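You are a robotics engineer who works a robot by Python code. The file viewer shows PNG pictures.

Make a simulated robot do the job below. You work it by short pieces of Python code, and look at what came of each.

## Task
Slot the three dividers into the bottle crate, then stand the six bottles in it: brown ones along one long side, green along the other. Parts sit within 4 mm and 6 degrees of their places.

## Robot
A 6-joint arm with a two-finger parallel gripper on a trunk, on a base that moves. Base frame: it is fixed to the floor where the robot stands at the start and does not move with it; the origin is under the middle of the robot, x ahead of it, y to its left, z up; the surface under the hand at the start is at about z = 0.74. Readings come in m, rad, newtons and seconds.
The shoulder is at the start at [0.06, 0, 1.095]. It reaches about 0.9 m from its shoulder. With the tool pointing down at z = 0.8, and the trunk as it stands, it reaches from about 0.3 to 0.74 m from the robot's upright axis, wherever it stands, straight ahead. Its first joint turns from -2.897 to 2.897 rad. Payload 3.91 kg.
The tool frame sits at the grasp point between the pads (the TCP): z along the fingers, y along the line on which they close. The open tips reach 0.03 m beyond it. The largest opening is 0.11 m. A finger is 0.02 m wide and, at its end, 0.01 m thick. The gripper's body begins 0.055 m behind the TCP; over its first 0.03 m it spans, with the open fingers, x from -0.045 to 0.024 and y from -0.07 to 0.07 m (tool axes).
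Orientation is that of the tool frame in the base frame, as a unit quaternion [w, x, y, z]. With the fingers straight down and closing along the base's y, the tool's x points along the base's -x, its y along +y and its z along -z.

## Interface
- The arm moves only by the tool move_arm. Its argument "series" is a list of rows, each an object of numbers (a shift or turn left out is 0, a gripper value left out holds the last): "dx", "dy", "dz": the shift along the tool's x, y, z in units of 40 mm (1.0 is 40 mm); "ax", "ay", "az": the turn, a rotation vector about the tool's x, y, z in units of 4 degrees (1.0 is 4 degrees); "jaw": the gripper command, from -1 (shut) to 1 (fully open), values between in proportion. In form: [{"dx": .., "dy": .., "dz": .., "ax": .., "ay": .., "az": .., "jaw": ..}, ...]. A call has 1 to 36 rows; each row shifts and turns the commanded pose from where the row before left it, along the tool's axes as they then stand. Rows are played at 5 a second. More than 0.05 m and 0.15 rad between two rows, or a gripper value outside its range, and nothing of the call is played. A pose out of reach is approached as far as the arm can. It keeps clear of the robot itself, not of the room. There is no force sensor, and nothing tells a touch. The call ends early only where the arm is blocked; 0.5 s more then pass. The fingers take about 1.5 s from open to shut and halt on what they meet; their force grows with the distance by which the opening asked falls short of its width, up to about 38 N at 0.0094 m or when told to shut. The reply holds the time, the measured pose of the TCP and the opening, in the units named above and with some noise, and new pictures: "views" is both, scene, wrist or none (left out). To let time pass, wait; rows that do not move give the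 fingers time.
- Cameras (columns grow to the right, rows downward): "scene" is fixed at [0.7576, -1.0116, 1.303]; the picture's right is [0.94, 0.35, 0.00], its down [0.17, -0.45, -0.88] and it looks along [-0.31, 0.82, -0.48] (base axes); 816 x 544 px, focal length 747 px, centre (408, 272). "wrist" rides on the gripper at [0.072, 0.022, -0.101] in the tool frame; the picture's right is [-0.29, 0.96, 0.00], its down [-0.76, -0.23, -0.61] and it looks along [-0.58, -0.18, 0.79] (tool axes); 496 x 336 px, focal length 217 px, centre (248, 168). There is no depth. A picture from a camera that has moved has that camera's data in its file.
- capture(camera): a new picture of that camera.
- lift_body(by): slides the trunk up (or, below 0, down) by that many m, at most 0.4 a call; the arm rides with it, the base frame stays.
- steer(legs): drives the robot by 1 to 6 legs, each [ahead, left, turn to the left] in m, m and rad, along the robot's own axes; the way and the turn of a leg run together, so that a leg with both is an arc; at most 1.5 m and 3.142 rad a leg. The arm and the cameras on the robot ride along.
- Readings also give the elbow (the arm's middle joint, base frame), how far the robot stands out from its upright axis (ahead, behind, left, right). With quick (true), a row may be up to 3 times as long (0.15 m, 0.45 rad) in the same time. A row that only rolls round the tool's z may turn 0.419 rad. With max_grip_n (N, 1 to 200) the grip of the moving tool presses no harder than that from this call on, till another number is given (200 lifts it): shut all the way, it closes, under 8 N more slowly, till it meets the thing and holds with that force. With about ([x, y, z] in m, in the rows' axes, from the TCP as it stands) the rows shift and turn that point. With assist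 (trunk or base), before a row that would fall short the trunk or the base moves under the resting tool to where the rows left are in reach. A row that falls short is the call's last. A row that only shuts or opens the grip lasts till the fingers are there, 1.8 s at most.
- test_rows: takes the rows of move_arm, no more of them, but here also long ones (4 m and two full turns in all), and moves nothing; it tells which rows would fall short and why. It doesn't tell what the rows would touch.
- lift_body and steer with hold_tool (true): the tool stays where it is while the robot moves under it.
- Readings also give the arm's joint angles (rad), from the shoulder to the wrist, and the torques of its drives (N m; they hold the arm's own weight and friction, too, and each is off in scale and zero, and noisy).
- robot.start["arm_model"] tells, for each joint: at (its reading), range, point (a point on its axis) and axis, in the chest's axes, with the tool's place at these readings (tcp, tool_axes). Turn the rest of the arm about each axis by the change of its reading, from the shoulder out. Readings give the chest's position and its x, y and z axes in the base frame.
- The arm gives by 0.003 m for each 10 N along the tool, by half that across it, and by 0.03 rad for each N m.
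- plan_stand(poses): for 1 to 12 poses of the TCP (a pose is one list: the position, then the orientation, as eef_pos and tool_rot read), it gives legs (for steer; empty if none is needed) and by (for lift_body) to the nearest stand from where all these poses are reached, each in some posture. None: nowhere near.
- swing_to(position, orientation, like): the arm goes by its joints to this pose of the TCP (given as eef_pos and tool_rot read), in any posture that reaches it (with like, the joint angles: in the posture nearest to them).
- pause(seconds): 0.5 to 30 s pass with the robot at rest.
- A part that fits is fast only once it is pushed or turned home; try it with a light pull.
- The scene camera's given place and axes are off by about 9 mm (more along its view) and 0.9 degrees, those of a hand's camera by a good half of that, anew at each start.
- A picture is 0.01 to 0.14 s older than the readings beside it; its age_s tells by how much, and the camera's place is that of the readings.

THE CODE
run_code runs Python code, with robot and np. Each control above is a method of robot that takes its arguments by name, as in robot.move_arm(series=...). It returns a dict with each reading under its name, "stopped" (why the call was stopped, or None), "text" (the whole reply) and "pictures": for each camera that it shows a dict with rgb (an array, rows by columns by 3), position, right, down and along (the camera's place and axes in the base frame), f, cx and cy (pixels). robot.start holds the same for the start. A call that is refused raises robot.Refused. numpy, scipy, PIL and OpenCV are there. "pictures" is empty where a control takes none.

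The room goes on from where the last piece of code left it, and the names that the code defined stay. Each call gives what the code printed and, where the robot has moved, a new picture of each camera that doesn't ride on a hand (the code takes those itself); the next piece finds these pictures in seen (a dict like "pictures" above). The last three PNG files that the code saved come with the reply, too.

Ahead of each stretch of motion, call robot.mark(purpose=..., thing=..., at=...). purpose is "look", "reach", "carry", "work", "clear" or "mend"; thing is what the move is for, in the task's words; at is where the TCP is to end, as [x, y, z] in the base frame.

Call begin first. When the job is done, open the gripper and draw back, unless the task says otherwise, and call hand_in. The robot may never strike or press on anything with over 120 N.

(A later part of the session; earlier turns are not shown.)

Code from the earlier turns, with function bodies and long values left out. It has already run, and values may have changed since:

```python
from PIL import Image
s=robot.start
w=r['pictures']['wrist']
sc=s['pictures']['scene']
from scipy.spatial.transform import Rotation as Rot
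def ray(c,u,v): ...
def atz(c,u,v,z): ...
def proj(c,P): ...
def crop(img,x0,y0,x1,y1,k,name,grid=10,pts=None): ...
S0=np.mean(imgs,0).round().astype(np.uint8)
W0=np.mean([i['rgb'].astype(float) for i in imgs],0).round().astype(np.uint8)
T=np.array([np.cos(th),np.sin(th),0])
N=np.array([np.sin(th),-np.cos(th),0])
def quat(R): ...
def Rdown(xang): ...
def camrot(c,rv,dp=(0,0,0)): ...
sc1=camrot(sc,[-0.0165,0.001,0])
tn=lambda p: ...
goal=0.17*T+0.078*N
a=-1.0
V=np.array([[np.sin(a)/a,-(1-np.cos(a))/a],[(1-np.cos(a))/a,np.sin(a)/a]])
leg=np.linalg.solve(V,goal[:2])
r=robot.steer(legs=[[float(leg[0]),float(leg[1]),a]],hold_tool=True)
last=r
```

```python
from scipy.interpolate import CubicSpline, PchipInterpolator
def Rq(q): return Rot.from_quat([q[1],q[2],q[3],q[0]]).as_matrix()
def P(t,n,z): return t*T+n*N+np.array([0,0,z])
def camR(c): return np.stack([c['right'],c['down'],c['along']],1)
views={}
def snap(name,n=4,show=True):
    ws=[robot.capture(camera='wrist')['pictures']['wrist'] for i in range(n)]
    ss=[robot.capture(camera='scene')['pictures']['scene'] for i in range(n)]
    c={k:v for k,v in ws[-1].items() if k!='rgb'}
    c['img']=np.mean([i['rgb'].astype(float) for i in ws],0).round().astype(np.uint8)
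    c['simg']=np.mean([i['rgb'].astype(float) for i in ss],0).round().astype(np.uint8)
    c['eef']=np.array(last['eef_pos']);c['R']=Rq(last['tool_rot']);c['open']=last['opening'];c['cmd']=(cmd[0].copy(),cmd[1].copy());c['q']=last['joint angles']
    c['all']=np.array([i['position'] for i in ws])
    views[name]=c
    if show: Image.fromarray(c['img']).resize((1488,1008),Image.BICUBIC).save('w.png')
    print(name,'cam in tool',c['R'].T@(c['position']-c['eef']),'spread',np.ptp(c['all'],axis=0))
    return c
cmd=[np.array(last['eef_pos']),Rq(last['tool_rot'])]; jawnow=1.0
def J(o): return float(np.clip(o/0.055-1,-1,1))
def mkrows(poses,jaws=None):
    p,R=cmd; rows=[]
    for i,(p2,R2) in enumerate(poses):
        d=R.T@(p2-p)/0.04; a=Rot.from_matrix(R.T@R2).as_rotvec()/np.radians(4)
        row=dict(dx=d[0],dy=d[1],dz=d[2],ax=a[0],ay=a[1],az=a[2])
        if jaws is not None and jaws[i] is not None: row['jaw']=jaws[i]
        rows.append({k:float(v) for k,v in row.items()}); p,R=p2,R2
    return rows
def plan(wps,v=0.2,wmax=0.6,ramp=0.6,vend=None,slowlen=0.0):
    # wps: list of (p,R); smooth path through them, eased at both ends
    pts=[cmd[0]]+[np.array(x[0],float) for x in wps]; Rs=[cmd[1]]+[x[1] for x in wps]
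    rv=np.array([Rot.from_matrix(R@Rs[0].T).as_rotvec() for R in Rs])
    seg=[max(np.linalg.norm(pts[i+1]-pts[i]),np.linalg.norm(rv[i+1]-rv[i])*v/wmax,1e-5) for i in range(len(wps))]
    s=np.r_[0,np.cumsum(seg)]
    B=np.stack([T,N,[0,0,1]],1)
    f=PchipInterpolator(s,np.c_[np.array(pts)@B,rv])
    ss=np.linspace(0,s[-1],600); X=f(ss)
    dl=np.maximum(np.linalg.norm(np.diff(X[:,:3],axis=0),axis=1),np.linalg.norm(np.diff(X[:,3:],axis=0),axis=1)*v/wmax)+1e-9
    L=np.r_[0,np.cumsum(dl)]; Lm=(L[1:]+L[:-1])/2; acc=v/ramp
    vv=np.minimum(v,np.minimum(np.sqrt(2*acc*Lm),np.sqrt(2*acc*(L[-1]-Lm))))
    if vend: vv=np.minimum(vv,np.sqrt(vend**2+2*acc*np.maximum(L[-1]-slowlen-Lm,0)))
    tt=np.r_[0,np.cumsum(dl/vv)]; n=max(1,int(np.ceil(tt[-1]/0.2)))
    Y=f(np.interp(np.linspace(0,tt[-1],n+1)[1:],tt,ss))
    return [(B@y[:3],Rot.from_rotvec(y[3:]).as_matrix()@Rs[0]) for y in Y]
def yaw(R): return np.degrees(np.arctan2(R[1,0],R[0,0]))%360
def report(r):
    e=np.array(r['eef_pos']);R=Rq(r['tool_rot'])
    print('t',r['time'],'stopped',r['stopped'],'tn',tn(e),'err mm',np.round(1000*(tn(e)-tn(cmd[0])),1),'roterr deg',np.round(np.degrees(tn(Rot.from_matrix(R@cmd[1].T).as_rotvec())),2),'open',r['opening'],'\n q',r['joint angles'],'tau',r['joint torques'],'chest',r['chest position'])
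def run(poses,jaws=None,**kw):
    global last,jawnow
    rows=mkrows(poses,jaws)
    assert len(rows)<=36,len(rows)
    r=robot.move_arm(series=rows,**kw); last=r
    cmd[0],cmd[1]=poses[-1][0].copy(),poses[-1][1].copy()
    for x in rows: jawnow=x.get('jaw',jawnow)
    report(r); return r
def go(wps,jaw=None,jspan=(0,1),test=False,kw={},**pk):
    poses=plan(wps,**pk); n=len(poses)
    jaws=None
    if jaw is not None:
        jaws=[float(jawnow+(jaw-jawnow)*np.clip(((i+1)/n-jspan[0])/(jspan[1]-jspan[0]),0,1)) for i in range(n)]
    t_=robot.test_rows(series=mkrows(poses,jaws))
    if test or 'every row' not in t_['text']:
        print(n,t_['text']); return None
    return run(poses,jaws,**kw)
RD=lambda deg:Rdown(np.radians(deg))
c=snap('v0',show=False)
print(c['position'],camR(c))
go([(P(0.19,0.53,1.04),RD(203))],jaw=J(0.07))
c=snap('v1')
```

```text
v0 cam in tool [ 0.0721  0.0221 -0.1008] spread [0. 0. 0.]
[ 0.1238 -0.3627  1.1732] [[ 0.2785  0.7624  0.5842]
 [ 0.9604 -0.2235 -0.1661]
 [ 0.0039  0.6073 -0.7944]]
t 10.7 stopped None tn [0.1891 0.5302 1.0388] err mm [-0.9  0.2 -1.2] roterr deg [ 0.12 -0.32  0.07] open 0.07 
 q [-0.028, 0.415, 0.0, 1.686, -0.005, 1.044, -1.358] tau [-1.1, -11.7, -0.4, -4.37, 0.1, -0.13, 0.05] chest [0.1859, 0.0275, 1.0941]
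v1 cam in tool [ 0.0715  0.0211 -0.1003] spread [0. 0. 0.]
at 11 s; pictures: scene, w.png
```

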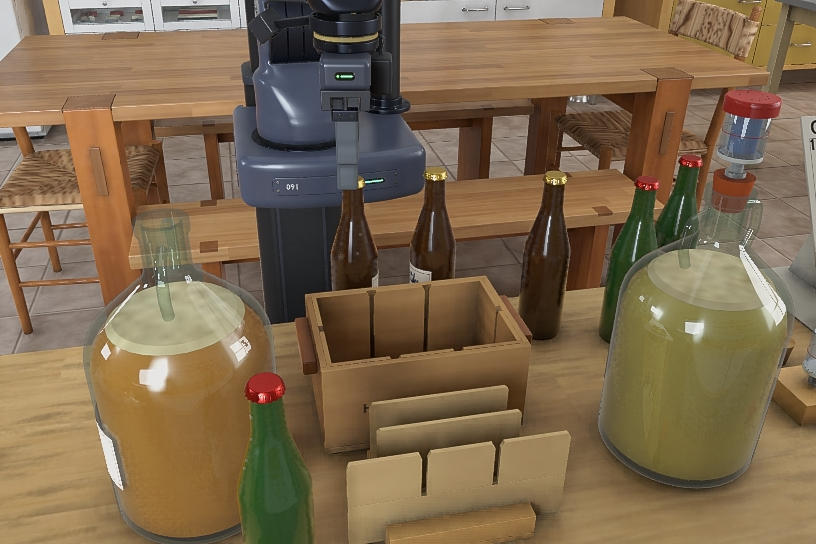

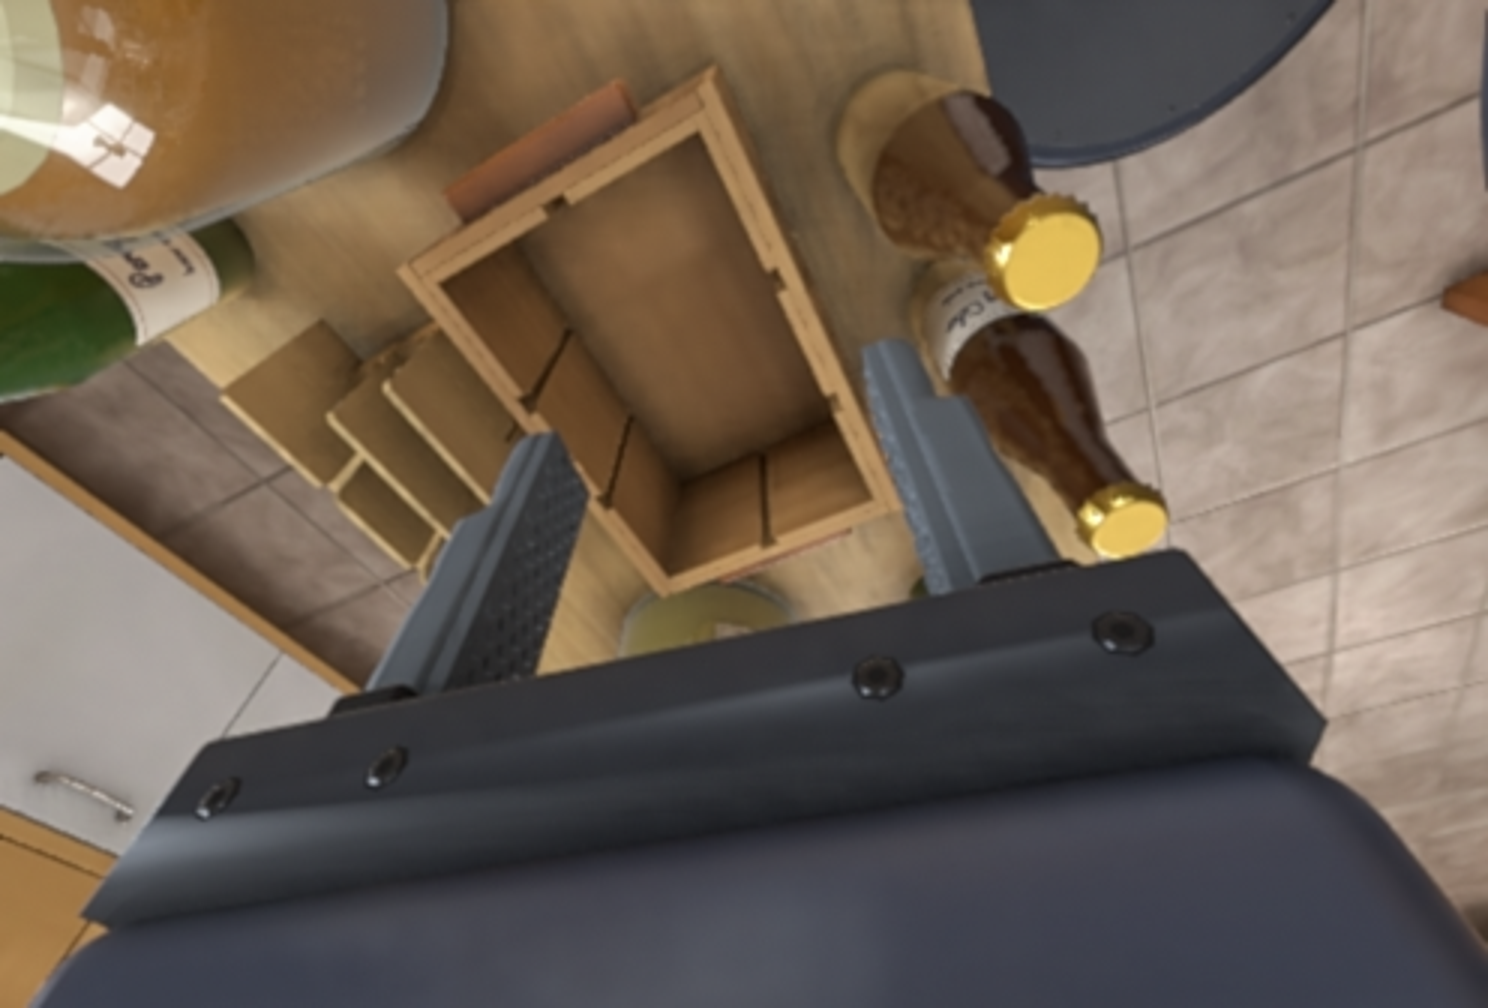

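```python
go([(P(0.235,0.68,0.96),RD(212.6))],jaw=J(0.045))
c=snap('v2')
Rm=camR(w).T@np.array([[-1,0,0.0001],[0,1,-0.0004],[-0.0001,-0.0004,-1.]]).T
print(Rm.T)
for k,c in views.items():
    print(k,np.degrees(Rot.from_matrix(camR(c)@Rm@c['R'].T).as_rotvec()), np.degrees(Rot.from_matrix(camR(c)@Rm@c['cmd'][1].T).as_rotvec()), (camR(c)@Rm).T@(c['position']-c['cmd'][0]))
```

```text
t 13.4 stopped None tn [0.2352 0.6771 0.9599] err mm [ 0.2 -2.9 -0.1] roterr deg [ 0.   -0.   -0.19] open 0.0453 
 q [-0.098, 0.88, 0.0, 1.183, 0.0, 1.079, -1.452] tau [-0.09, -19.11, 0.15, -4.84, 0.02, -0.18, 0.04] chest [0.1863, 0.0272, 1.0941]
v2 cam in tool [ 0.0718  0.0216 -0.0986] spread [0. 0. 0.]
[[-0.2904 -0.7591 -0.5826]
 [ 0.9569 -0.2304 -0.1768]
 [-0.     -0.6088  0.7933]]
v0 [0.0135 0.1525 0.1417] [0.0135 0.1525 0.1417] [ 0.0723  0.0223 -0.1006]
v1 [ 0.0433 -0.0551 -0.0065] [-0.0252  0.2817  0.0628] [ 0.0723  0.0208 -0.0991]
v2 [-0.0805  0.113  -0.0039] [-0.0807  0.1129 -0.1935] [ 0.0718  0.0245 -0.0983]
at 13 s; pictures: scene, w.png
```

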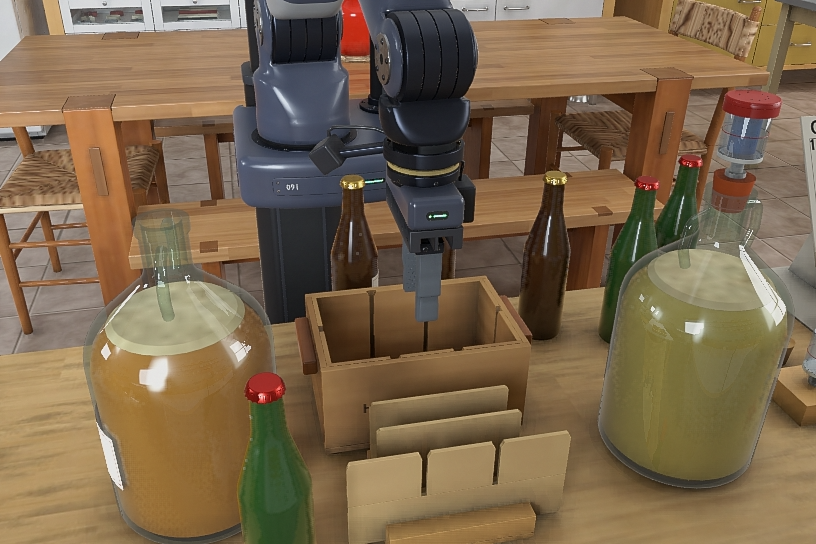

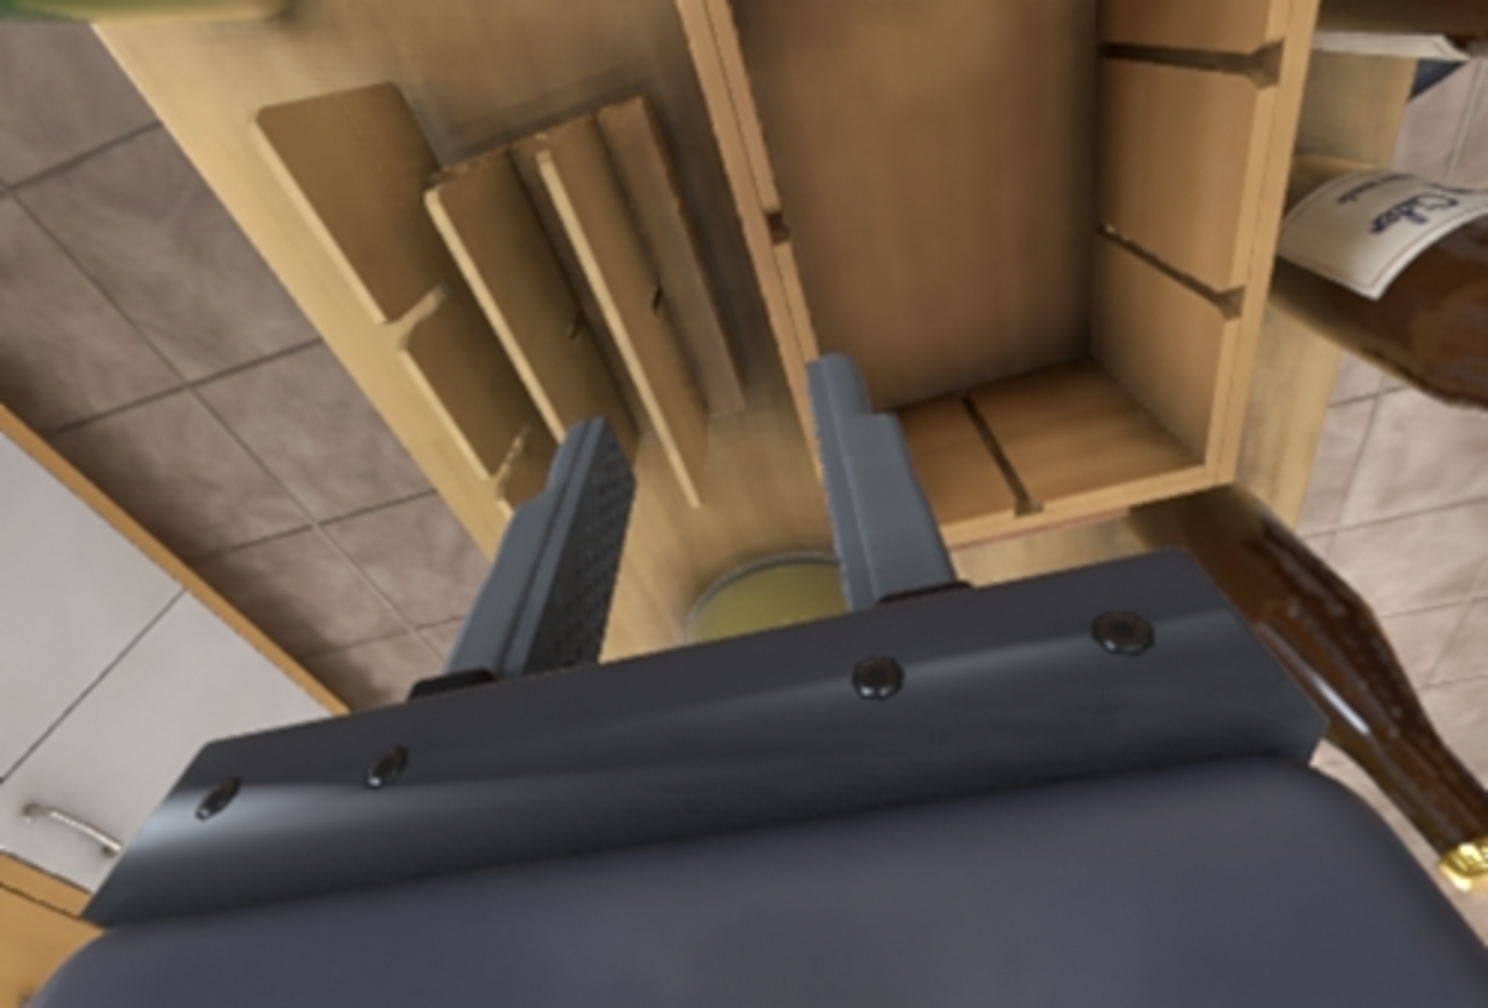

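```python
crop(views['v1']['img'],120,10,320,210,7,'a.png')
crop(views['v2']['img'],70,15,270,190,7,'b.png')
crop(views['v2']['img'],240,0,450,200,7,'c.png')
```

```text
at 13 s; pictures: a.png, b.png, c.png
```

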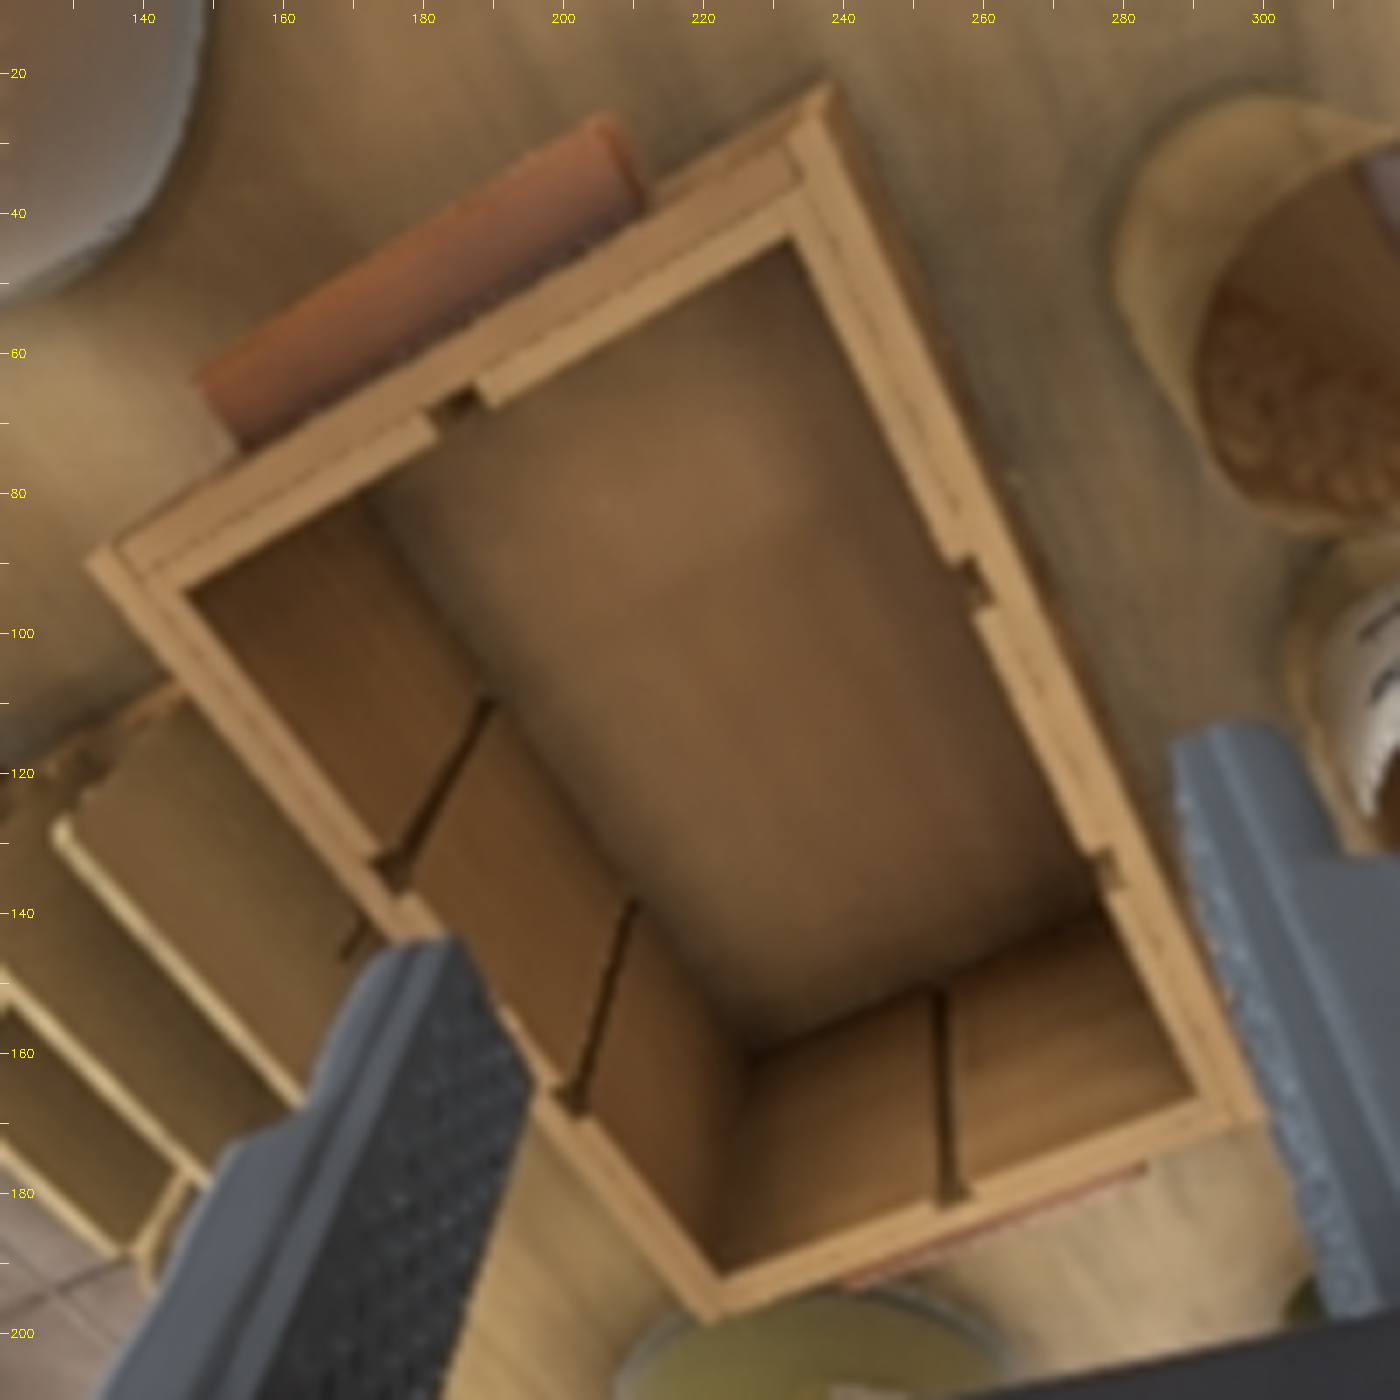

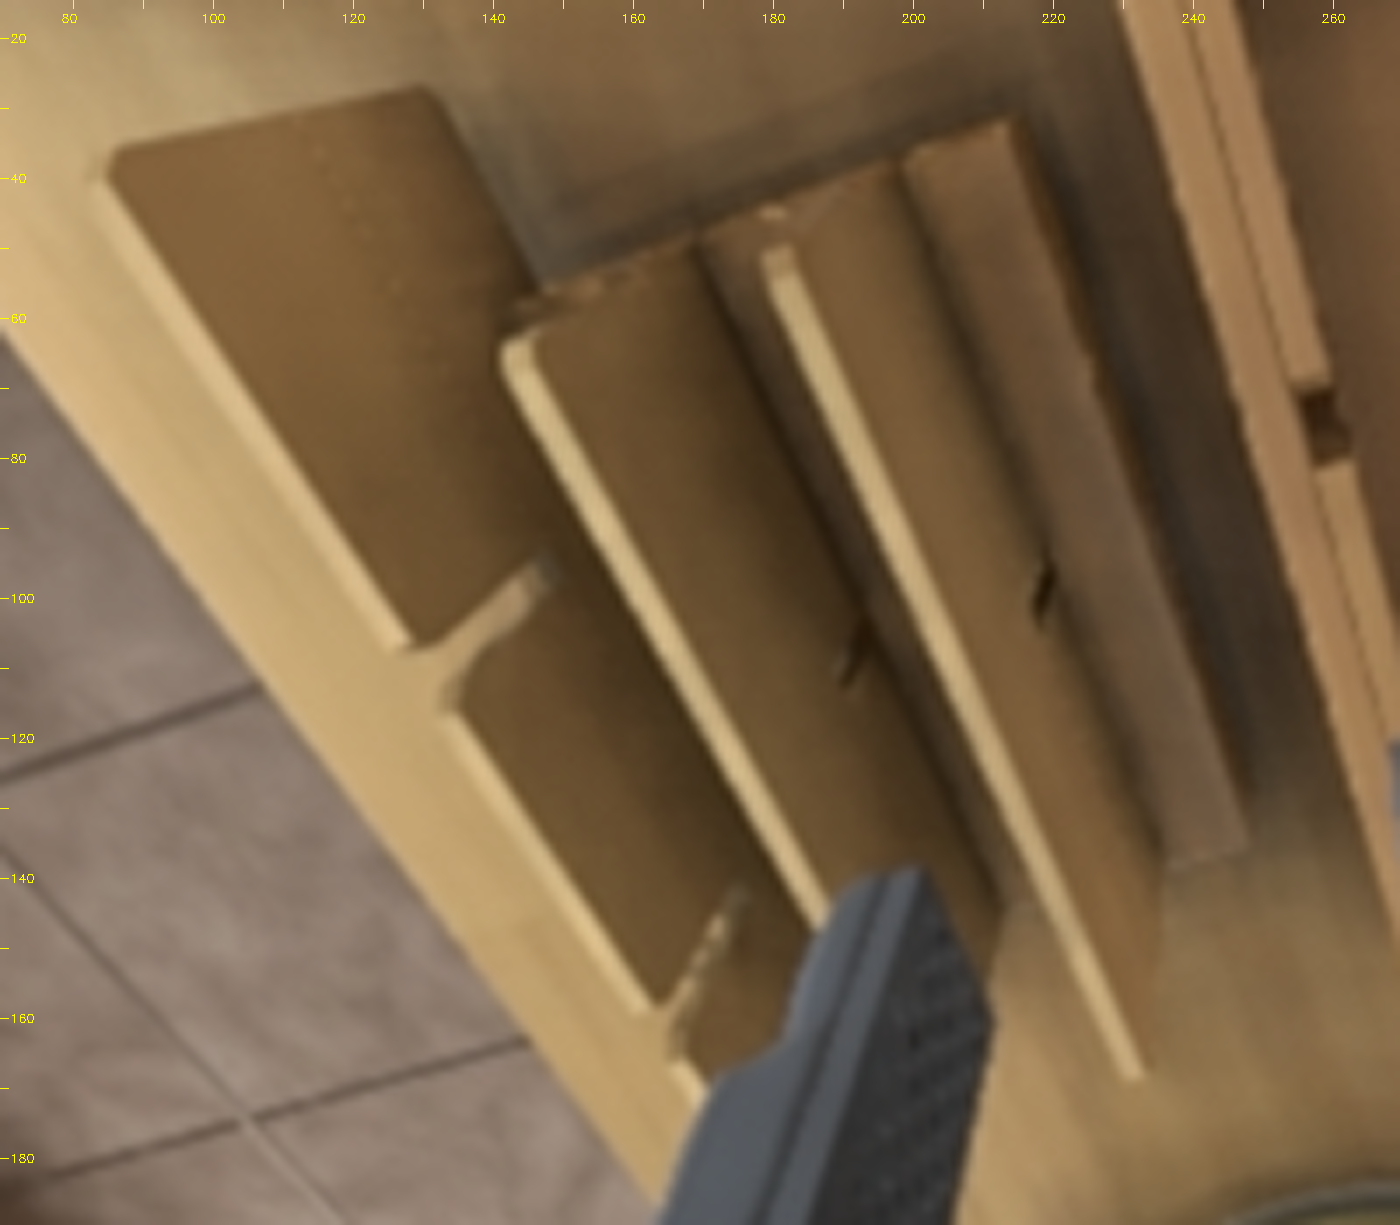

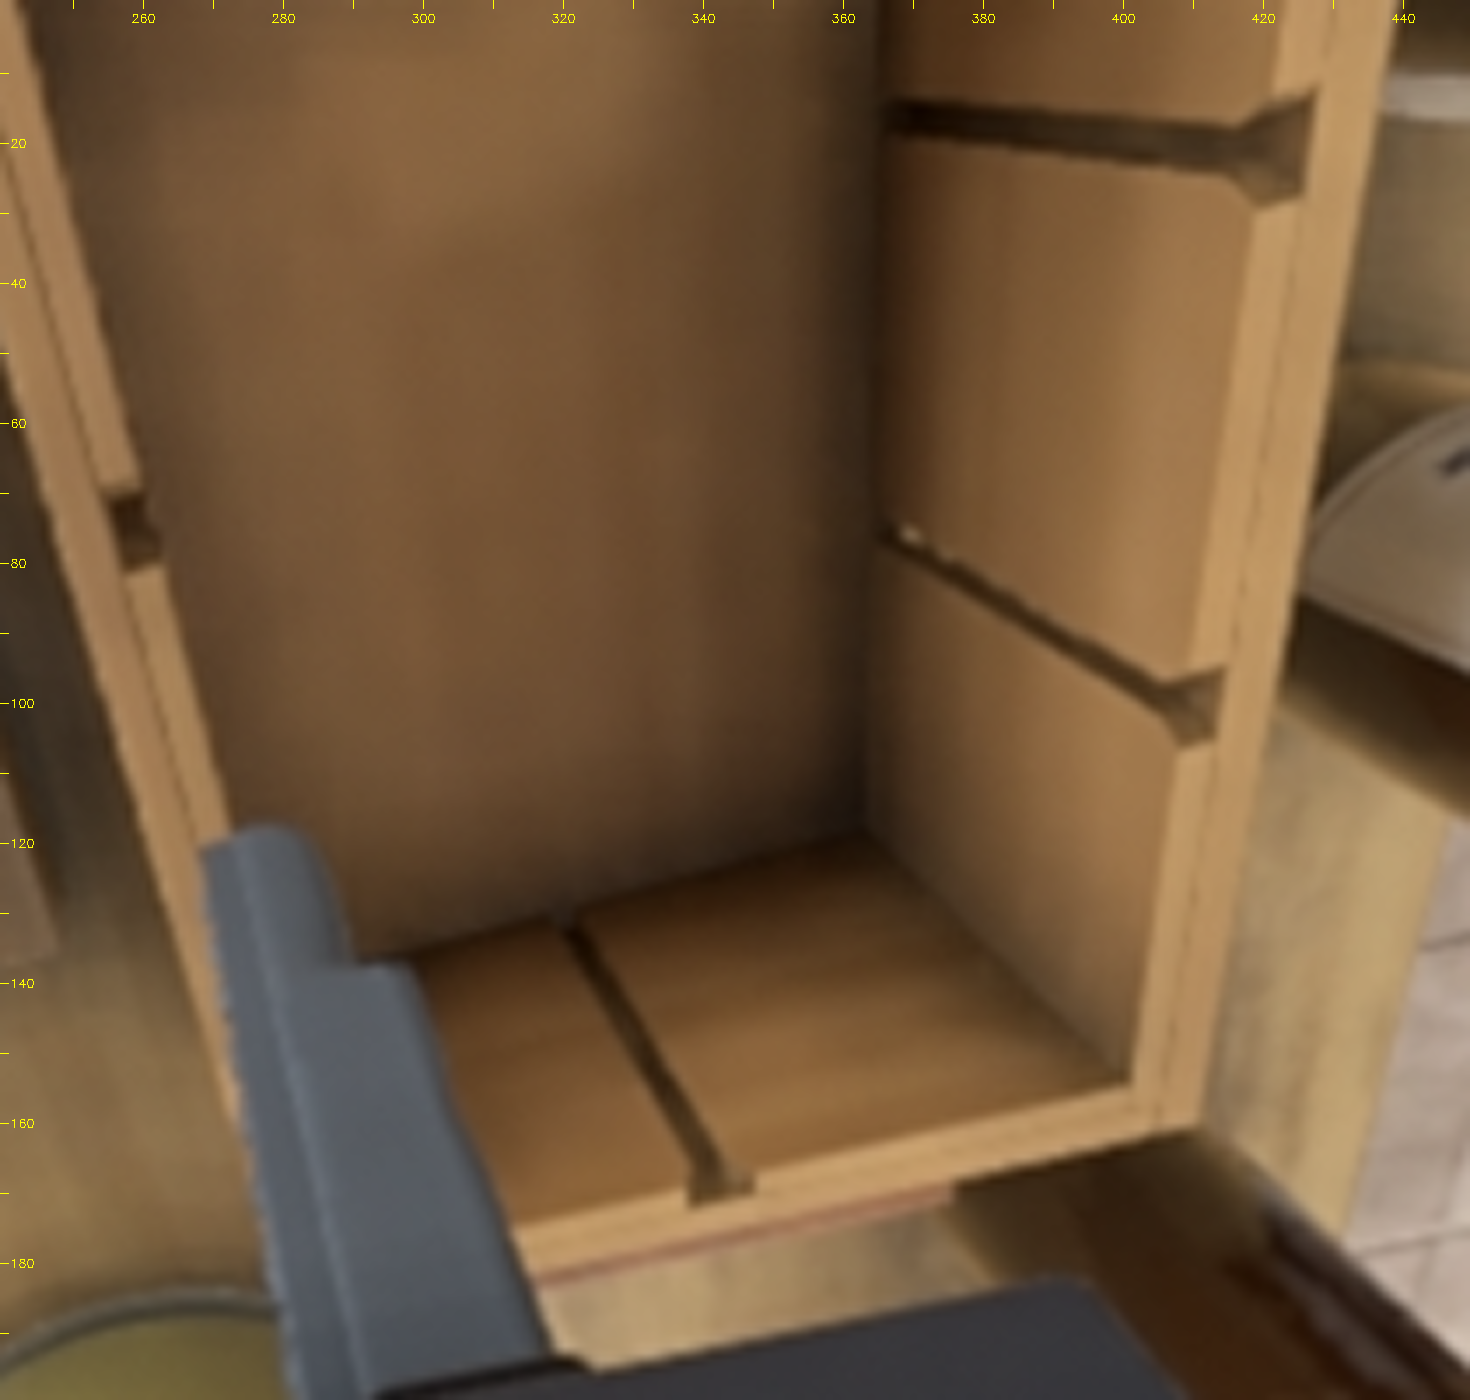

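```python
from scipy.optimize import least_squares
Rm=camR(w).T@np.array([[-1,0,0.0001],[0,1,-0.0004],[-0.0001,-0.0004,-1.]]).T
U,_,Vt=np.linalg.svd(Rm);Rm=U@Vt      # tool axes in camera frame
MP=np.array([0.0718,0.0216,-0.1005])
def toolpose(c):
    R=camR(c)@Rm; U,_,Vt=np.linalg.svd(R);R=U@Vt
    return c['position']-R@MP,R
am=robot.start['arm_model']
def fk(q):
    p=np.array(am['tcp']);R=np.array(am['tool_axes']).T
    for i in range(6,-1,-1):
        ax=np.array(am['axis'][i])
        if np.linalg.norm(ax)<.5: continue
        Q=Rot.from_rotvec(ax/np.linalg.norm(ax)*(q[i]-am['at'][i])).as_matrix();o=np.array(am['point'][i])
        p=o+Q@(p-o);R=Q@R
    return p,R
CA=np.array(last['chest axes']).T; CP=np.array([0.1855,0.0277,1.0937])
for k,c in views.items():
    p,R=fk(c['q']);p=CP+CA@p;R=CA@R;p2,R2=toolpose(c)
    print(k,tn(p),tn(p2),tn(c['eef']),tn(c['cmd'][0]),np.degrees(Rot.from_matrix(R2@R.T).as_rotvec()))
ws=dict(w);ws['img']=W0;ws['simg']=S0;ws['open']=0.1098;ws['eef']=np.array(s['eef_pos']);views['s']=ws
par=dict(tc=(.243,1),nc=(.595,1),psi=(0,1),zt=(.85,1),La=(.11,1),Lb=(.076,1),Ia=(.098,1),Ib=(.064,1),g=(.034,1),gm=(.005,1),gd=(.005,1),zf=(.748,1),z0=(.74,.005),
 fw=(.01,.001),fz=(.03,.001),fo=(0,.0005),
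 wx=(0,.004),wy=(0,.004),wz=(0,.004),wa=(0,.008),wb=(0,.008),wc=(0,.008),wk=(0,.02),wf=(0,.005),
 sx=(0,.009),sy=(0,.012),sz=(0,.009),sa=(0,.015),sb=(0,.015),sc=(0,.015),sk=(0,.03),sf=(0,.005))
obs=[]   # (view, cam, frame, expr, u, v, sigma)
def add(view,cam,frame,cr,lst,sig=0.4):
    x0,y0,k=cr
    for e,X,Y in lst: obs.append((view,cam,frame,compile('('+e+')','','eval'),x0+X/k-.5,y0+Y/k-.5,sig,e))
add('v1','w','c',(120,10,7),[('-Ia,-Ib,zt',789,236),('-Ia,Ib,zt',185,594),('Ia,Ib,zt',722,1279),('Ia,-Ib,zt',1198,1096),('-La,Lb,zt',86,562),('La,Lb,zt',708,1324),
('-Ia,gm,zt',438,437),('-Ia,-gm,zt',490,408),('-Ia-gd,gm,zt',422,410),('-Ia-gd,-gm,zt',473,381),('-g-gm,-Ib,zt',948,566),('-g+gm,-Ib,zt',972,613),('-g-gm,-Ib-gd,zt',975,555),('-g+gm,-Ib-gd,zt',997,602),('Ia+gd,gm,zt',937,1209),('Ia+gd,-gm,zt',974,1196)])
add('v1','w','c',(120,10,7),[('-g,Ib,zf',490,700),('g,Ib,zf',634,902),('Ia,0,zf',938,988)],0.8)
add('v2','w','c',(240,0,7),[('Ia,-Ib,zt',1131,1083),('La,-Lb,zt',1197,1128),('Ia+gd,gm,zt',690,1209),('Ia+gd,-gm,zt',756,1193),('g-gm,-Ib-gd,zt',1226,664),('g+gm,-Ib-gd,zt',1216,740),('g+gm,-Ib,zt',1177,751),
('-g-gm,-Ib-gd,zt',1318,90),('-g+gm,-Ib-gd,zt',1304,197),('-g+gm,-Ib,zt',1256,209),('g-gm,Ib+gd,zt',101,497),('g+gm,Ib+gd,zt',124,575),('g+gm,Ib,zt',163,566),('g-gm,Ib,zt',141,487)])
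add('v2','w','c',(240,0,7),[('Ia,0,zf',563,925),('-g,-Ib,zf',880,117),('g,-Ib,zf',878,533)],0.8)
add('s','s','c',(285,260,6),[('-La,Lb,zt',216,668),('La,Lb,zt',1474,512),('La,-Lb,zt',1205,93),('-La,-Lb,zt',120,205),('-Ia,-Ib,zt',190,231),('Ia,-Ib,zt',1168,126),('Ia,Ib,zt',1390,486),('-Ia,Ib,zt',280,616),
('-g-gm,-Ib-gd,zt',488,185),('-g+gm,-Ib-gd,zt',545,179),('g-gm,-Ib-gd,zt',821,150),('g+gm,-Ib-gd,zt',875,144),('-La,Lb,z0',247,1166)])
add('s','w','c',(200,0,6),[('-La,-Lb,zt',526,1046),('-Ia,-Ib,zt',527,1082),('-La,-Lb,z0',485,872)],0.5)
add('s','s','t',(20,0,6),[('fw,h+fo,fz',758,660),('-fw,h+fo,fz',838,670)],0.6)
add('s','w','t',(200,0,6),[('fw,h+fo,fz',717,648),('-fw,h+fo,fz',724,800)],0.6)
add('s','w','t',(80,120,6),[('fw,-h-fo,fz',481,183),('-fw,-h-fo,fz',553,300)],0.6)
add('v1','w','t',(120,10,7),[('fw,-h-fo,fz',457,935),('-fw,-h-fo,fz',537,1085),('fw,h+fo,fz',1170,742)],0.6)
add('v2','w','t',(70,15,7),[('fw,-h-fo,fz',920,866),('-fw,-h-fo,fz',995,1020)],0.6)
add('v2','w','t',(240,0,7),[('fw,h+fo,fz',200,850)],0.6)
def vpose(view,D):
    p,R=toolpose(views[view])
    if view+'_x' in D:
        p=p+np.array([D[view+'_x'],D[view+'_y'],D[view+'_z']]); R=Rot.from_rotvec([D[view+'_a'],D[view+'_b'],D[view+'_c']]).as_matrix()@R
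    return p,R
def getcam(view,cam,D):
    if cam=='w':
        p,R=vpose(view,D)
        return p+R@(MP+[D['wx'],D['wy'],D['wz']]),R@Rm.T@Rot.from_rotvec([D['wa'],D['wb'],D['wc']]).as_matrix(),216.6*(1+D['wf']),247.5,167.5,D['wk']
    return sc['position']+[D['sx'],D['sy'],D['sz']],camR(sc)@Rot.from_rotvec([D['sa'],D['sb'],D['sc']]).as_matrix(),747.3*(1+D['sf']),407.5,271.5,D['sk']
def pj(C,X):
    p,R,f,cx,cy,k=C; d=(np.asarray(X,float)-p)@R; x=d[...,:2]/d[...,2:]; x=x*(1+k*(x**2).sum(-1,keepdims=True))
    return x*f+[cx,cy]
def unpj(C,u,v):
    p,R,f,cx,cy,k=C; xd=np.array([u-cx,v-cy])/f; x=xd.copy()
    for i in range(8): x=xd/(1+k*(x@x))
    d=R@np.r_[x,1]; return p,d/np.linalg.norm(d)
def hit(C,u,v,z):
    p,d=unpj(C,u,v); return p+d*(z-p[2])/d[2]
def world(frame,x,view,D,pose=None):
    x=np.array(x,float)
    if frame=='t':
        p,R=pose or vpose(view,D); return p+R@x
    if frame=='w': return P(*x)
    t0,n0,ps={'c':('tc','nc','psi')}.get(frame,(frame+'t',frame+'n',frame+'p'))
    c_,s_=np.cos(D[ps]),np.sin(D[ps])
    return P(D[t0]+c_*x[0]+s_*x[1],D[n0]-s_*x[0]+c_*x[1],x[2])
def addview(v,sp=0.0005,sr=0.001):
    for a in 'xyz': par[v+'_'+a]=(0,sp)
    for a in 'abc': par[v+'_'+a]=(0,sr)
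for v in ('s','v1','v2'): addview(v)
D={}
def solve(verbose=True):
    global D,COV,SD
    keys=list(par); x0=np.array([par[k][0] for k in keys],float); sg=np.array([par[k][1] for k in keys],float)
    def res(x):
        D=dict(zip(keys,x)); out=[]; cc={}; pp={}
        for view,cam,frame,e,u,v,sig,_ in obs:
            if (view,cam) not in cc: cc[view,cam]=getcam(view,cam,D)
            if view not in pp: pp[view]=vpose(view,D)
            D['h']=views[view]['open']/2
            X=eval(e,{},D)
            if len(X)==2:   # point on a line
                a_,b_=[pj(cc[view,cam],world(frame,x_,view,D,pp[view])) for x_ in X]; d=(b_-a_)/np.linalg.norm(b_-a_)
                out+=[(d[0]*(v-a_[1])-d[1]*(u-a_[0]))/sig,0]
            else: out+=list((pj(cc[view,cam],world(frame,X,view,D,pp[view]))-[u,v])/sig)
        return np.r_[out,(x-x0)/sg]
    xi=np.array([D.get(k,par[k][0]) for k in keys],float)
    o=least_squares(res,xi,x_scale=np.minimum(sg,0.01),loss='soft_l1',f_scale=2)
    D=dict(zip(keys,o.x)); COV=np.linalg.inv(o.jac.T@o.jac); SD=dict(zip(keys,np.sqrt(np.diag(COV))))
    rr=o.fun[:2*len(obs)].reshape(-1,2)
    print('rms',np.sqrt((rr**2).mean()))
    for ob,x in zip(obs,rr):
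        if np.abs(x).max()>2.5: print('  big',ob[0],ob[1],ob[7],x*ob[6])
    if verbose: print(', '.join('%s=%.4f(%.1f)'%(k,D[k],1000*SD[k]) for k in keys if '_' not in k))
solve()
print({k:round(v,4) for k,v in D.items() if '_' in k})
```

```text
v0 [-0.0416  0.4286  1.0723] [-0.0414  0.4281  1.0726] [-0.0414  0.429   1.0725] [-0.0414  0.429   1.0725] [ 0.0229 -0.1233  0.0706]
v1 [0.1895 0.5295 1.0378] [0.1894 0.5308 1.0386] [0.1891 0.5302 1.0388] [0.19 0.53 1.04] [-0.0637 -0.1067 -0.0775]
v2 [0.2349 0.6761 0.958 ] [0.235  0.6771 0.9578] [0.2352 0.6771 0.9599] [0.235 0.68  0.96 ] [-0.1199  0.0243  0.014 ]
rms 26.058214333819382
  big v1 w Ia,Ib,zt [-2.3564 -0.5259]
  big v1 w La,Lb,zt [-2.518  -0.6841]
  big v1 w Ia+gd,gm,zt [-1.1357  0.4871]
  big v2 w Ia,-Ib,zt [-1.1604  0.9264]
  big v2 w La,-Lb,zt [-1.1709  0.6423]
  big v2 w Ia+gd,gm,zt [-3.4062 -0.1228]
  big v2 w Ia+gd,-gm,zt [-3.3847  0.2433]
  big v2 w g-gm,-Ib-gd,zt [ 0.6475 -1.5343]
  big v2 w g+gm,-Ib-gd,zt [ 0.3108 -1.502 ]
  big v2 w g+gm,-Ib,zt [ 0.0882 -1.7214]
  big v2 w g-gm,Ib+gd,zt [10.8235 58.977 ]
  big v2 w g+gm,Ib+gd,zt [ 9.9439 56.7529]
  big v2 w g+gm,Ib,zt [ 9.3002 56.8547]
  big v2 w g-gm,Ib,zt [10.1657 59.1506]
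  big v2 w -g,-Ib,zf [ 2.9373 -0.0799]
  big v2 w g,-Ib,zf [ 2.063  -1.5567]
  big s w -La,-Lb,z0 [ 1.6284 -0.2067]
tc=0.2420(1.2), nc=0.5914(1.0), psi=-0.0052(4.2), zt=0.8554(1.7), La=0.1098(0.5), Lb=0.0782(0.6), Ia=0.0978(0.4), Ib=0.0664(0.4), g=0.0325(0.3), gm=0.0054(0.1), gd=0.0053(0.2), zf=0.7628(2.8), z0=0.7492(2.1), fw=0.0093(0.2), fz=0.0299(1.0), fo=0.0003(0.3), wx=-0.0027(0.9), wy=0.0083(0.7), wz=0.0042(1.6), wa=0.0006(3.5), wb=-0.0106(3.8), wc=-0.0157(2.8), wk=-0.0384(5.8), wf=-0.0082(5.3), sx=-0.0004(4.4), sy=-0.0221(4.8), sz=-0.0124(4.1), sa=0.0068(3.7), sb=0.0125(4.4), sc=0.0032(2.4), sk=0.0209(25.2), sf=0.0040(5.2)
{'s_x': np.float64(0.0002), 's_y': np.float64(0.001), 's_z': np.float64(0.0005), 's_a': np.float64(0.0011), 's_b': np.float64(-0.0007), 's_c': np.float64(0.0008), 'v1_x': np.float64(-0.0013), 'v1_y': np.float64(-0.0019), 'v1_z': np.float64(-0.0), 'v1_a': np.float64(-0.0007), 'v1_b': np.float64(0.0008), 'v1_c': np.float64(-0.0099), 'v2_x': np.float64(0.0007), 'v2_y': np.float64(0.0002), 'v2_z': np.float64(-0.0005), 'v2_a': np.float64(-0.0011), 'v2_b': np.float64(-0.0009), 'v2_c': np.float64(0.0032)}
at 13 s; pictures: none, as the robot has not moved
```

```python
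obs=[o for o in obs if not(o[0]=='v2' and o[7] in('g-gm,Ib+gd,zt','g+gm,Ib+gd,zt','g+gm,Ib,zt','g-gm,Ib,zt'))]
add('v2','w','c',(240,0,7),[('-g-gm,Ib+gd,zt',101,497),('-g+gm,Ib+gd,zt',124,575),('-g+gm,Ib,zt',163,566),('-g-gm,Ib,zt',141,487)])
D={}
solve()
print({k:round(v,4) for k,v in D.items() if '_' in k})
crop(views['v1']['img'],60,95,190,205,10,'a.png')
crop(views['v2']['simg'],370,130,490,335,6,'b.png')
crop(views['v1']['simg'],300,40,400,200,7,'c.png')
```

```text
rms 0.661329463402458
tc=0.2486(0.7), nc=0.5852(0.5), psi=0.0162(2.2), zt=0.8532(1.4), La=0.1110(0.4), Lb=0.0768(0.4), Ia=0.0989(0.3), Ib=0.0652(0.3), g=0.0336(0.2), gm=0.0053(0.1), gd=0.0050(0.2), zf=0.7581(2.1), z0=0.7439(1.7), fw=0.0094(0.2), fz=0.0301(1.0), fo=0.0007(0.3), wx=0.0001(0.7), wy=0.0047(0.5), wz=0.0004(1.4), wa=0.0048(2.5), wb=0.0156(2.3), wc=-0.0031(2.0), wk=0.0012(3.6), wf=-0.0027(3.9), sx=0.0079(3.2), sy=-0.0075(3.9), sz=-0.0016(3.4), sa=-0.0082(2.9), sb=0.0021(3.2), sc=-0.0101(1.6), sk=-0.0139(22.6), sf=-0.0005(4.6)
{'s_x': np.float64(-0.0001), 's_y': np.float64(0.0), 's_z': np.float64(-0.0002), 's_a': np.float64(0.0), 's_b': np.float64(0.0002), 's_c': np.float64(0.0001), 'v1_x': np.float64(0.0001), 'v1_y': np.float64(-0.0002), 'v1_z': np.float64(-0.0002), 'v1_a': np.float64(-0.0003), 'v1_b': np.float64(0.0), 'v1_c': np.float64(0.0002), 'v2_x': np.float64(-0.0), 'v2_y': np.float64(0.0001), 'v2_z': np.float64(0.0003), 'v2_a': np.float64(0.0004), 'v2_b': np.float64(-0.0), 'v2_c': np.float64(-0.0004)}
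at 13 s; pictures: a.png, b.png, c.png
```

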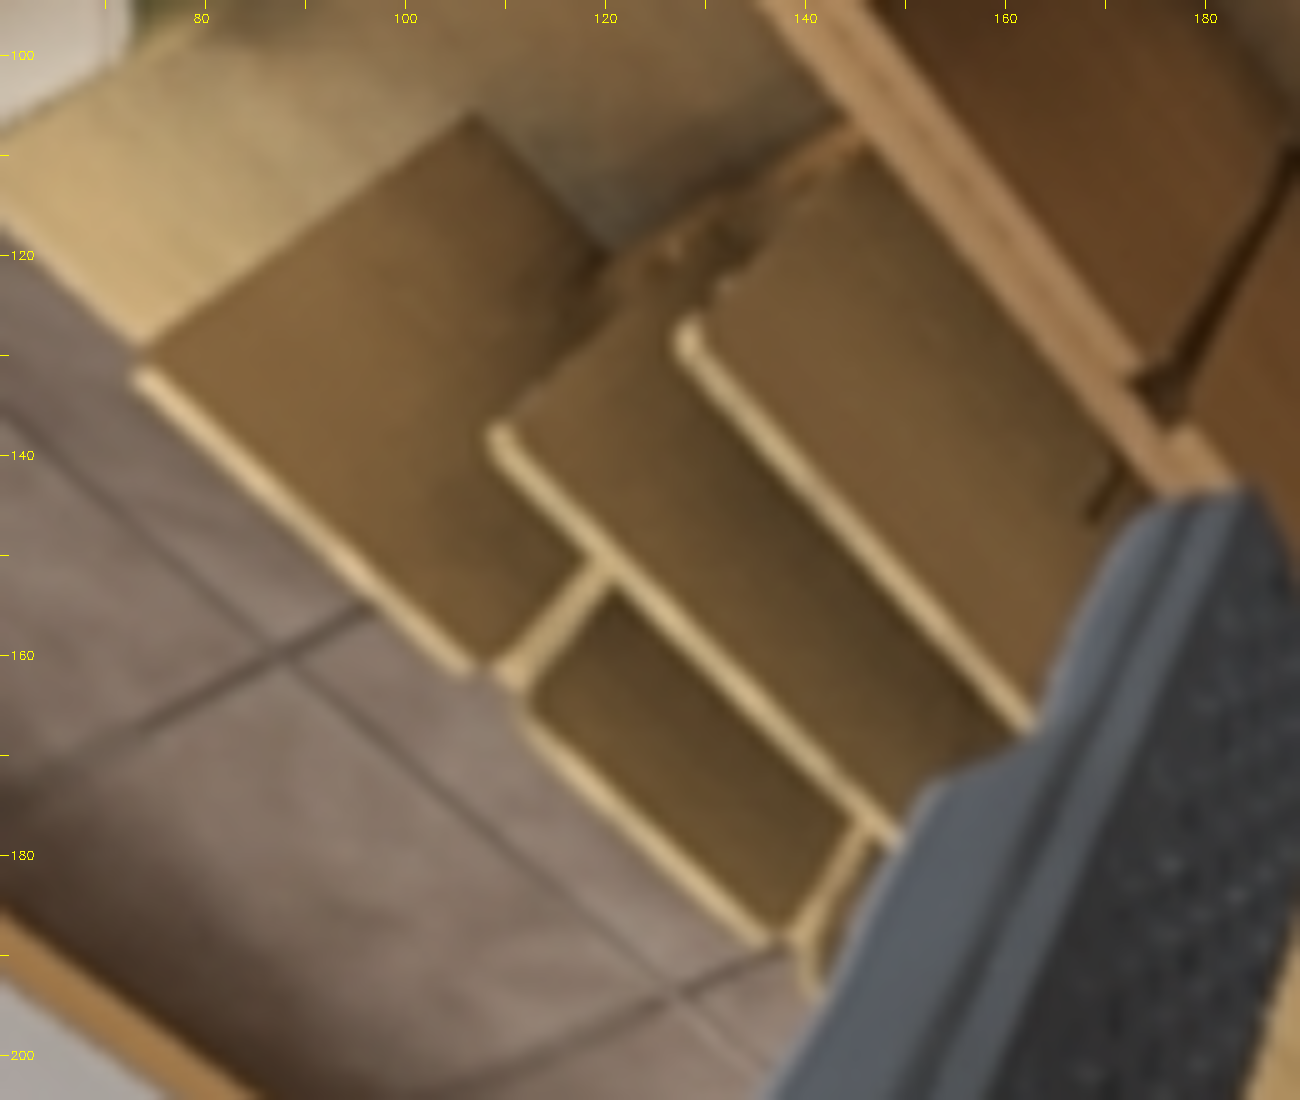

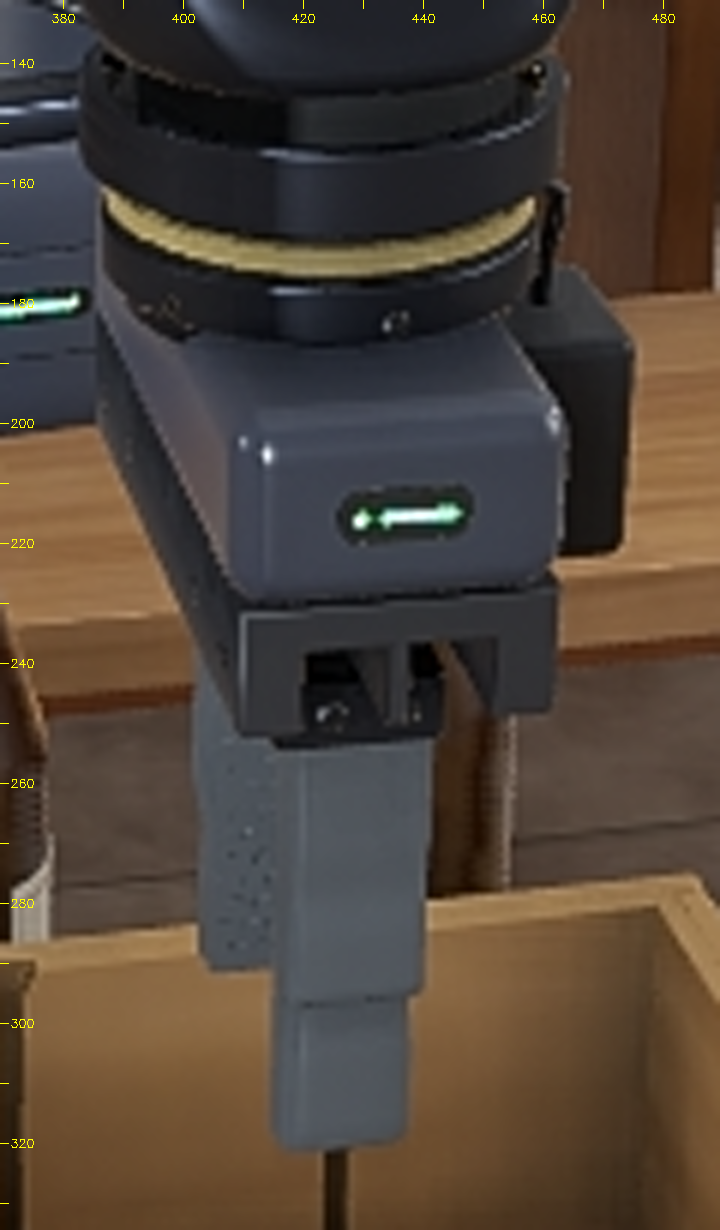

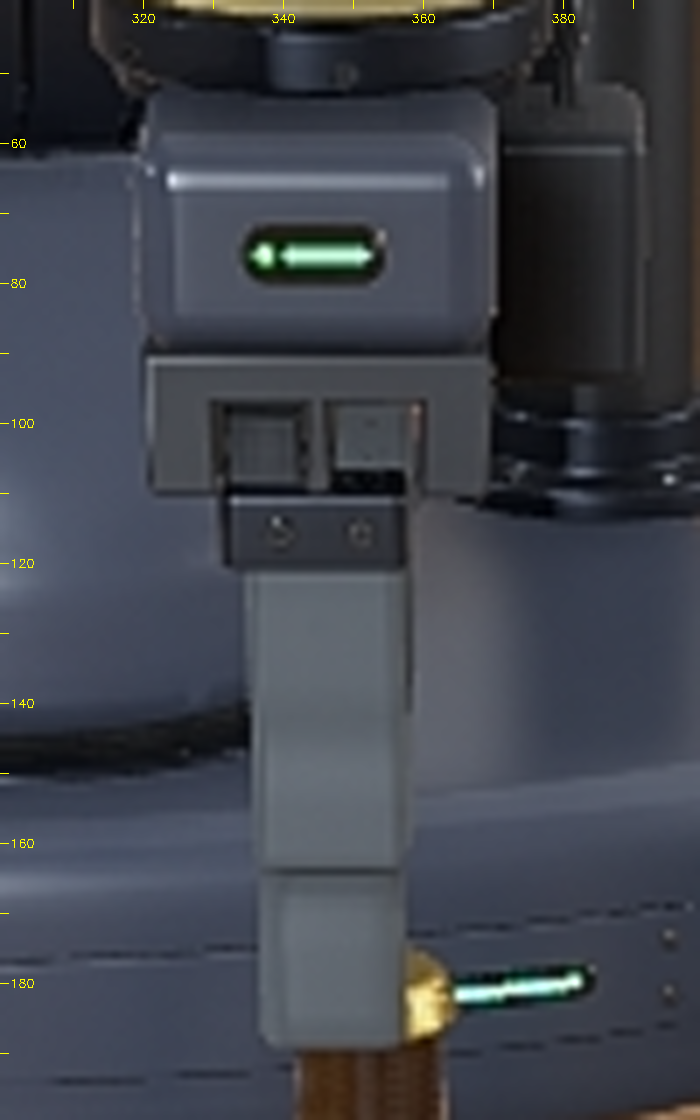

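```python
for k in('wk','sk'):par[k]=(0,.002)
for k in('wf','sf'):par[k]=(0,.001)
par.update(Lt=(.245,1),Ln=(.79,1),Lp=(0,1),Mt=(.245,1),Mn=(.75,1),Mp=(0,1),Kt=(.245,1),Kn=(.71,1),Kp=(0,1),Lz=(.84,1),Cz=(.84,1),Ll=(.1,1),Cl=(.066,1),sm=(.005,1),th=(.002,.001),Lh=(.102,1),Ch=(.069,1),zs=(.79,1),ft=(.01,.001),zb=(.745,1))
ML='((-.05,0,%s),(.05,0,%s))'
add('v2','w','L',(70,15,7),[('-Ll,0,Lz',98,183),('-g-sm,0,Lz',402,646),('-g+sm,0,Lz',451,712),('g-sm,0,Lz',640,1010),('g+sm,0,Lz',680,1064)],.5)
add('v2','w','M',(70,15,7),[('-Cl,0,Cz',517,372),(ML%('Cz','Cz'),820,920)],.5)
add('v2','w','K',(70,15,7),[('-Cl,0,Cz',781,278),('Cl,0,Cz',1135,1077)],.5)
add('v1','w','L',(60,95,10),[('-Ll,0,Lz',140,375),('-g-sm,0,Lz',463,671),('-g+sm,0,Lz',527,730),('g-sm,0,Lz',765,942)],.5)
add('v1','w','M',(60,95,10),[('-Cl,0,Cz',497,450),(ML%('Cz','Cz'),885,838)],.5)
add('v1','w','K',(60,95,10),[('-Cl,0,Cz',686,352),(ML%('Cz','Cz'),1025,722)],.5)
add('s','s','L',(335,370,6),[('-Ll,0,Lz',89,563),('-g-sm,0,Lz',499,499),('-g+sm,0,Lz',574,488),('g-sm,0,Lz',937,432),('g+sm,0,Lz',1015,421),('Ll,0,Lz',1391,367),('-g,th,zs',533,755),('g,th,zs',962,687),('-Lh,th,zs',80,829),('Lh,th,zs',1383,620),('(-.1,th,zb),(.1,th,zb)',1290,864)],.5)
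add('s','s','M',(335,370,6),[('-Cl,0,Cz',271,356),('Cl,0,Cz',1097,240),('(-Ch,th,.8),(-Ch,th,.84)',254,450),('(Ch,th,.8),(Ch,th,.84)',1115,330)],.5)
add('s','s','K',(335,370,6),[('-Cl,0,Cz',228,199),('Cl,0,Cz',1019,96),('(Ch,th,.8),(Ch,th,.84)',1036,190)],.5)
add('v2','s','t',(370,130,6),[('0,-h-ft,fz',339,1149),('fw,h+fo,fz',208,970)],.7)
add('v1','s','t',(300,40,7),[('0,-h-ft,fz',332,1049)],.7)
solve()
crop(S0,325,155,465,215,10,'a.png')
crop(S0,530,145,720,215,8,'b.png')
crop(S0,225,360,325,544,6,'c.png')
```

```text
rms 0.6562160128189848
tc=0.2489(0.5), nc=0.5852(0.5), psi=0.0166(2.0), zt=0.8523(1.2), La=0.1114(0.4), Lb=0.0770(0.3), Ia=0.0992(0.3), Ib=0.0655(0.2), g=0.0337(0.1), gm=0.0053(0.1), gd=0.0051(0.2), zf=0.7565(1.8), z0=0.7429(1.5), fw=0.0094(0.2), fz=0.0301(1.0), fo=0.0007(0.2), wx=0.0001(0.4), wy=0.0046(0.4), wz=0.0001(1.1), wa=0.0058(2.0), wb=0.0161(2.1), wc=-0.0045(1.8), wk=0.0016(1.8), wf=-0.0001(1.0), sx=0.0080(1.8), sy=-0.0114(2.1), sz=-0.0020(2.3), sa=-0.0064(2.2), sb=0.0039(2.2), sc=-0.0093(1.4), sk=-0.0001(2.0), sf=-0.0000(1.0), Lt=0.2494(0.7), Ln=0.7896(0.8), Lp=0.0120(3.2), Mt=0.2487(0.7), Mn=0.7525(0.7), Mp=0.0116(5.6), Kt=0.2484(0.6), Kn=0.7144(0.7), Kp=0.0111(5.0), Lz=0.8448(1.3), Cz=0.8454(1.2), Ll=0.1003(0.4), Cl=0.0666(0.3), sm=0.0059(0.2), th=0.0031(0.7), Lh=0.1034(0.5), Ch=0.0697(0.4), zs=0.7953(1.5), ft=0.0100(0.8), zb=0.7441(1.8)
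at 13 s; pictures: a.png, b.png, c.png
```

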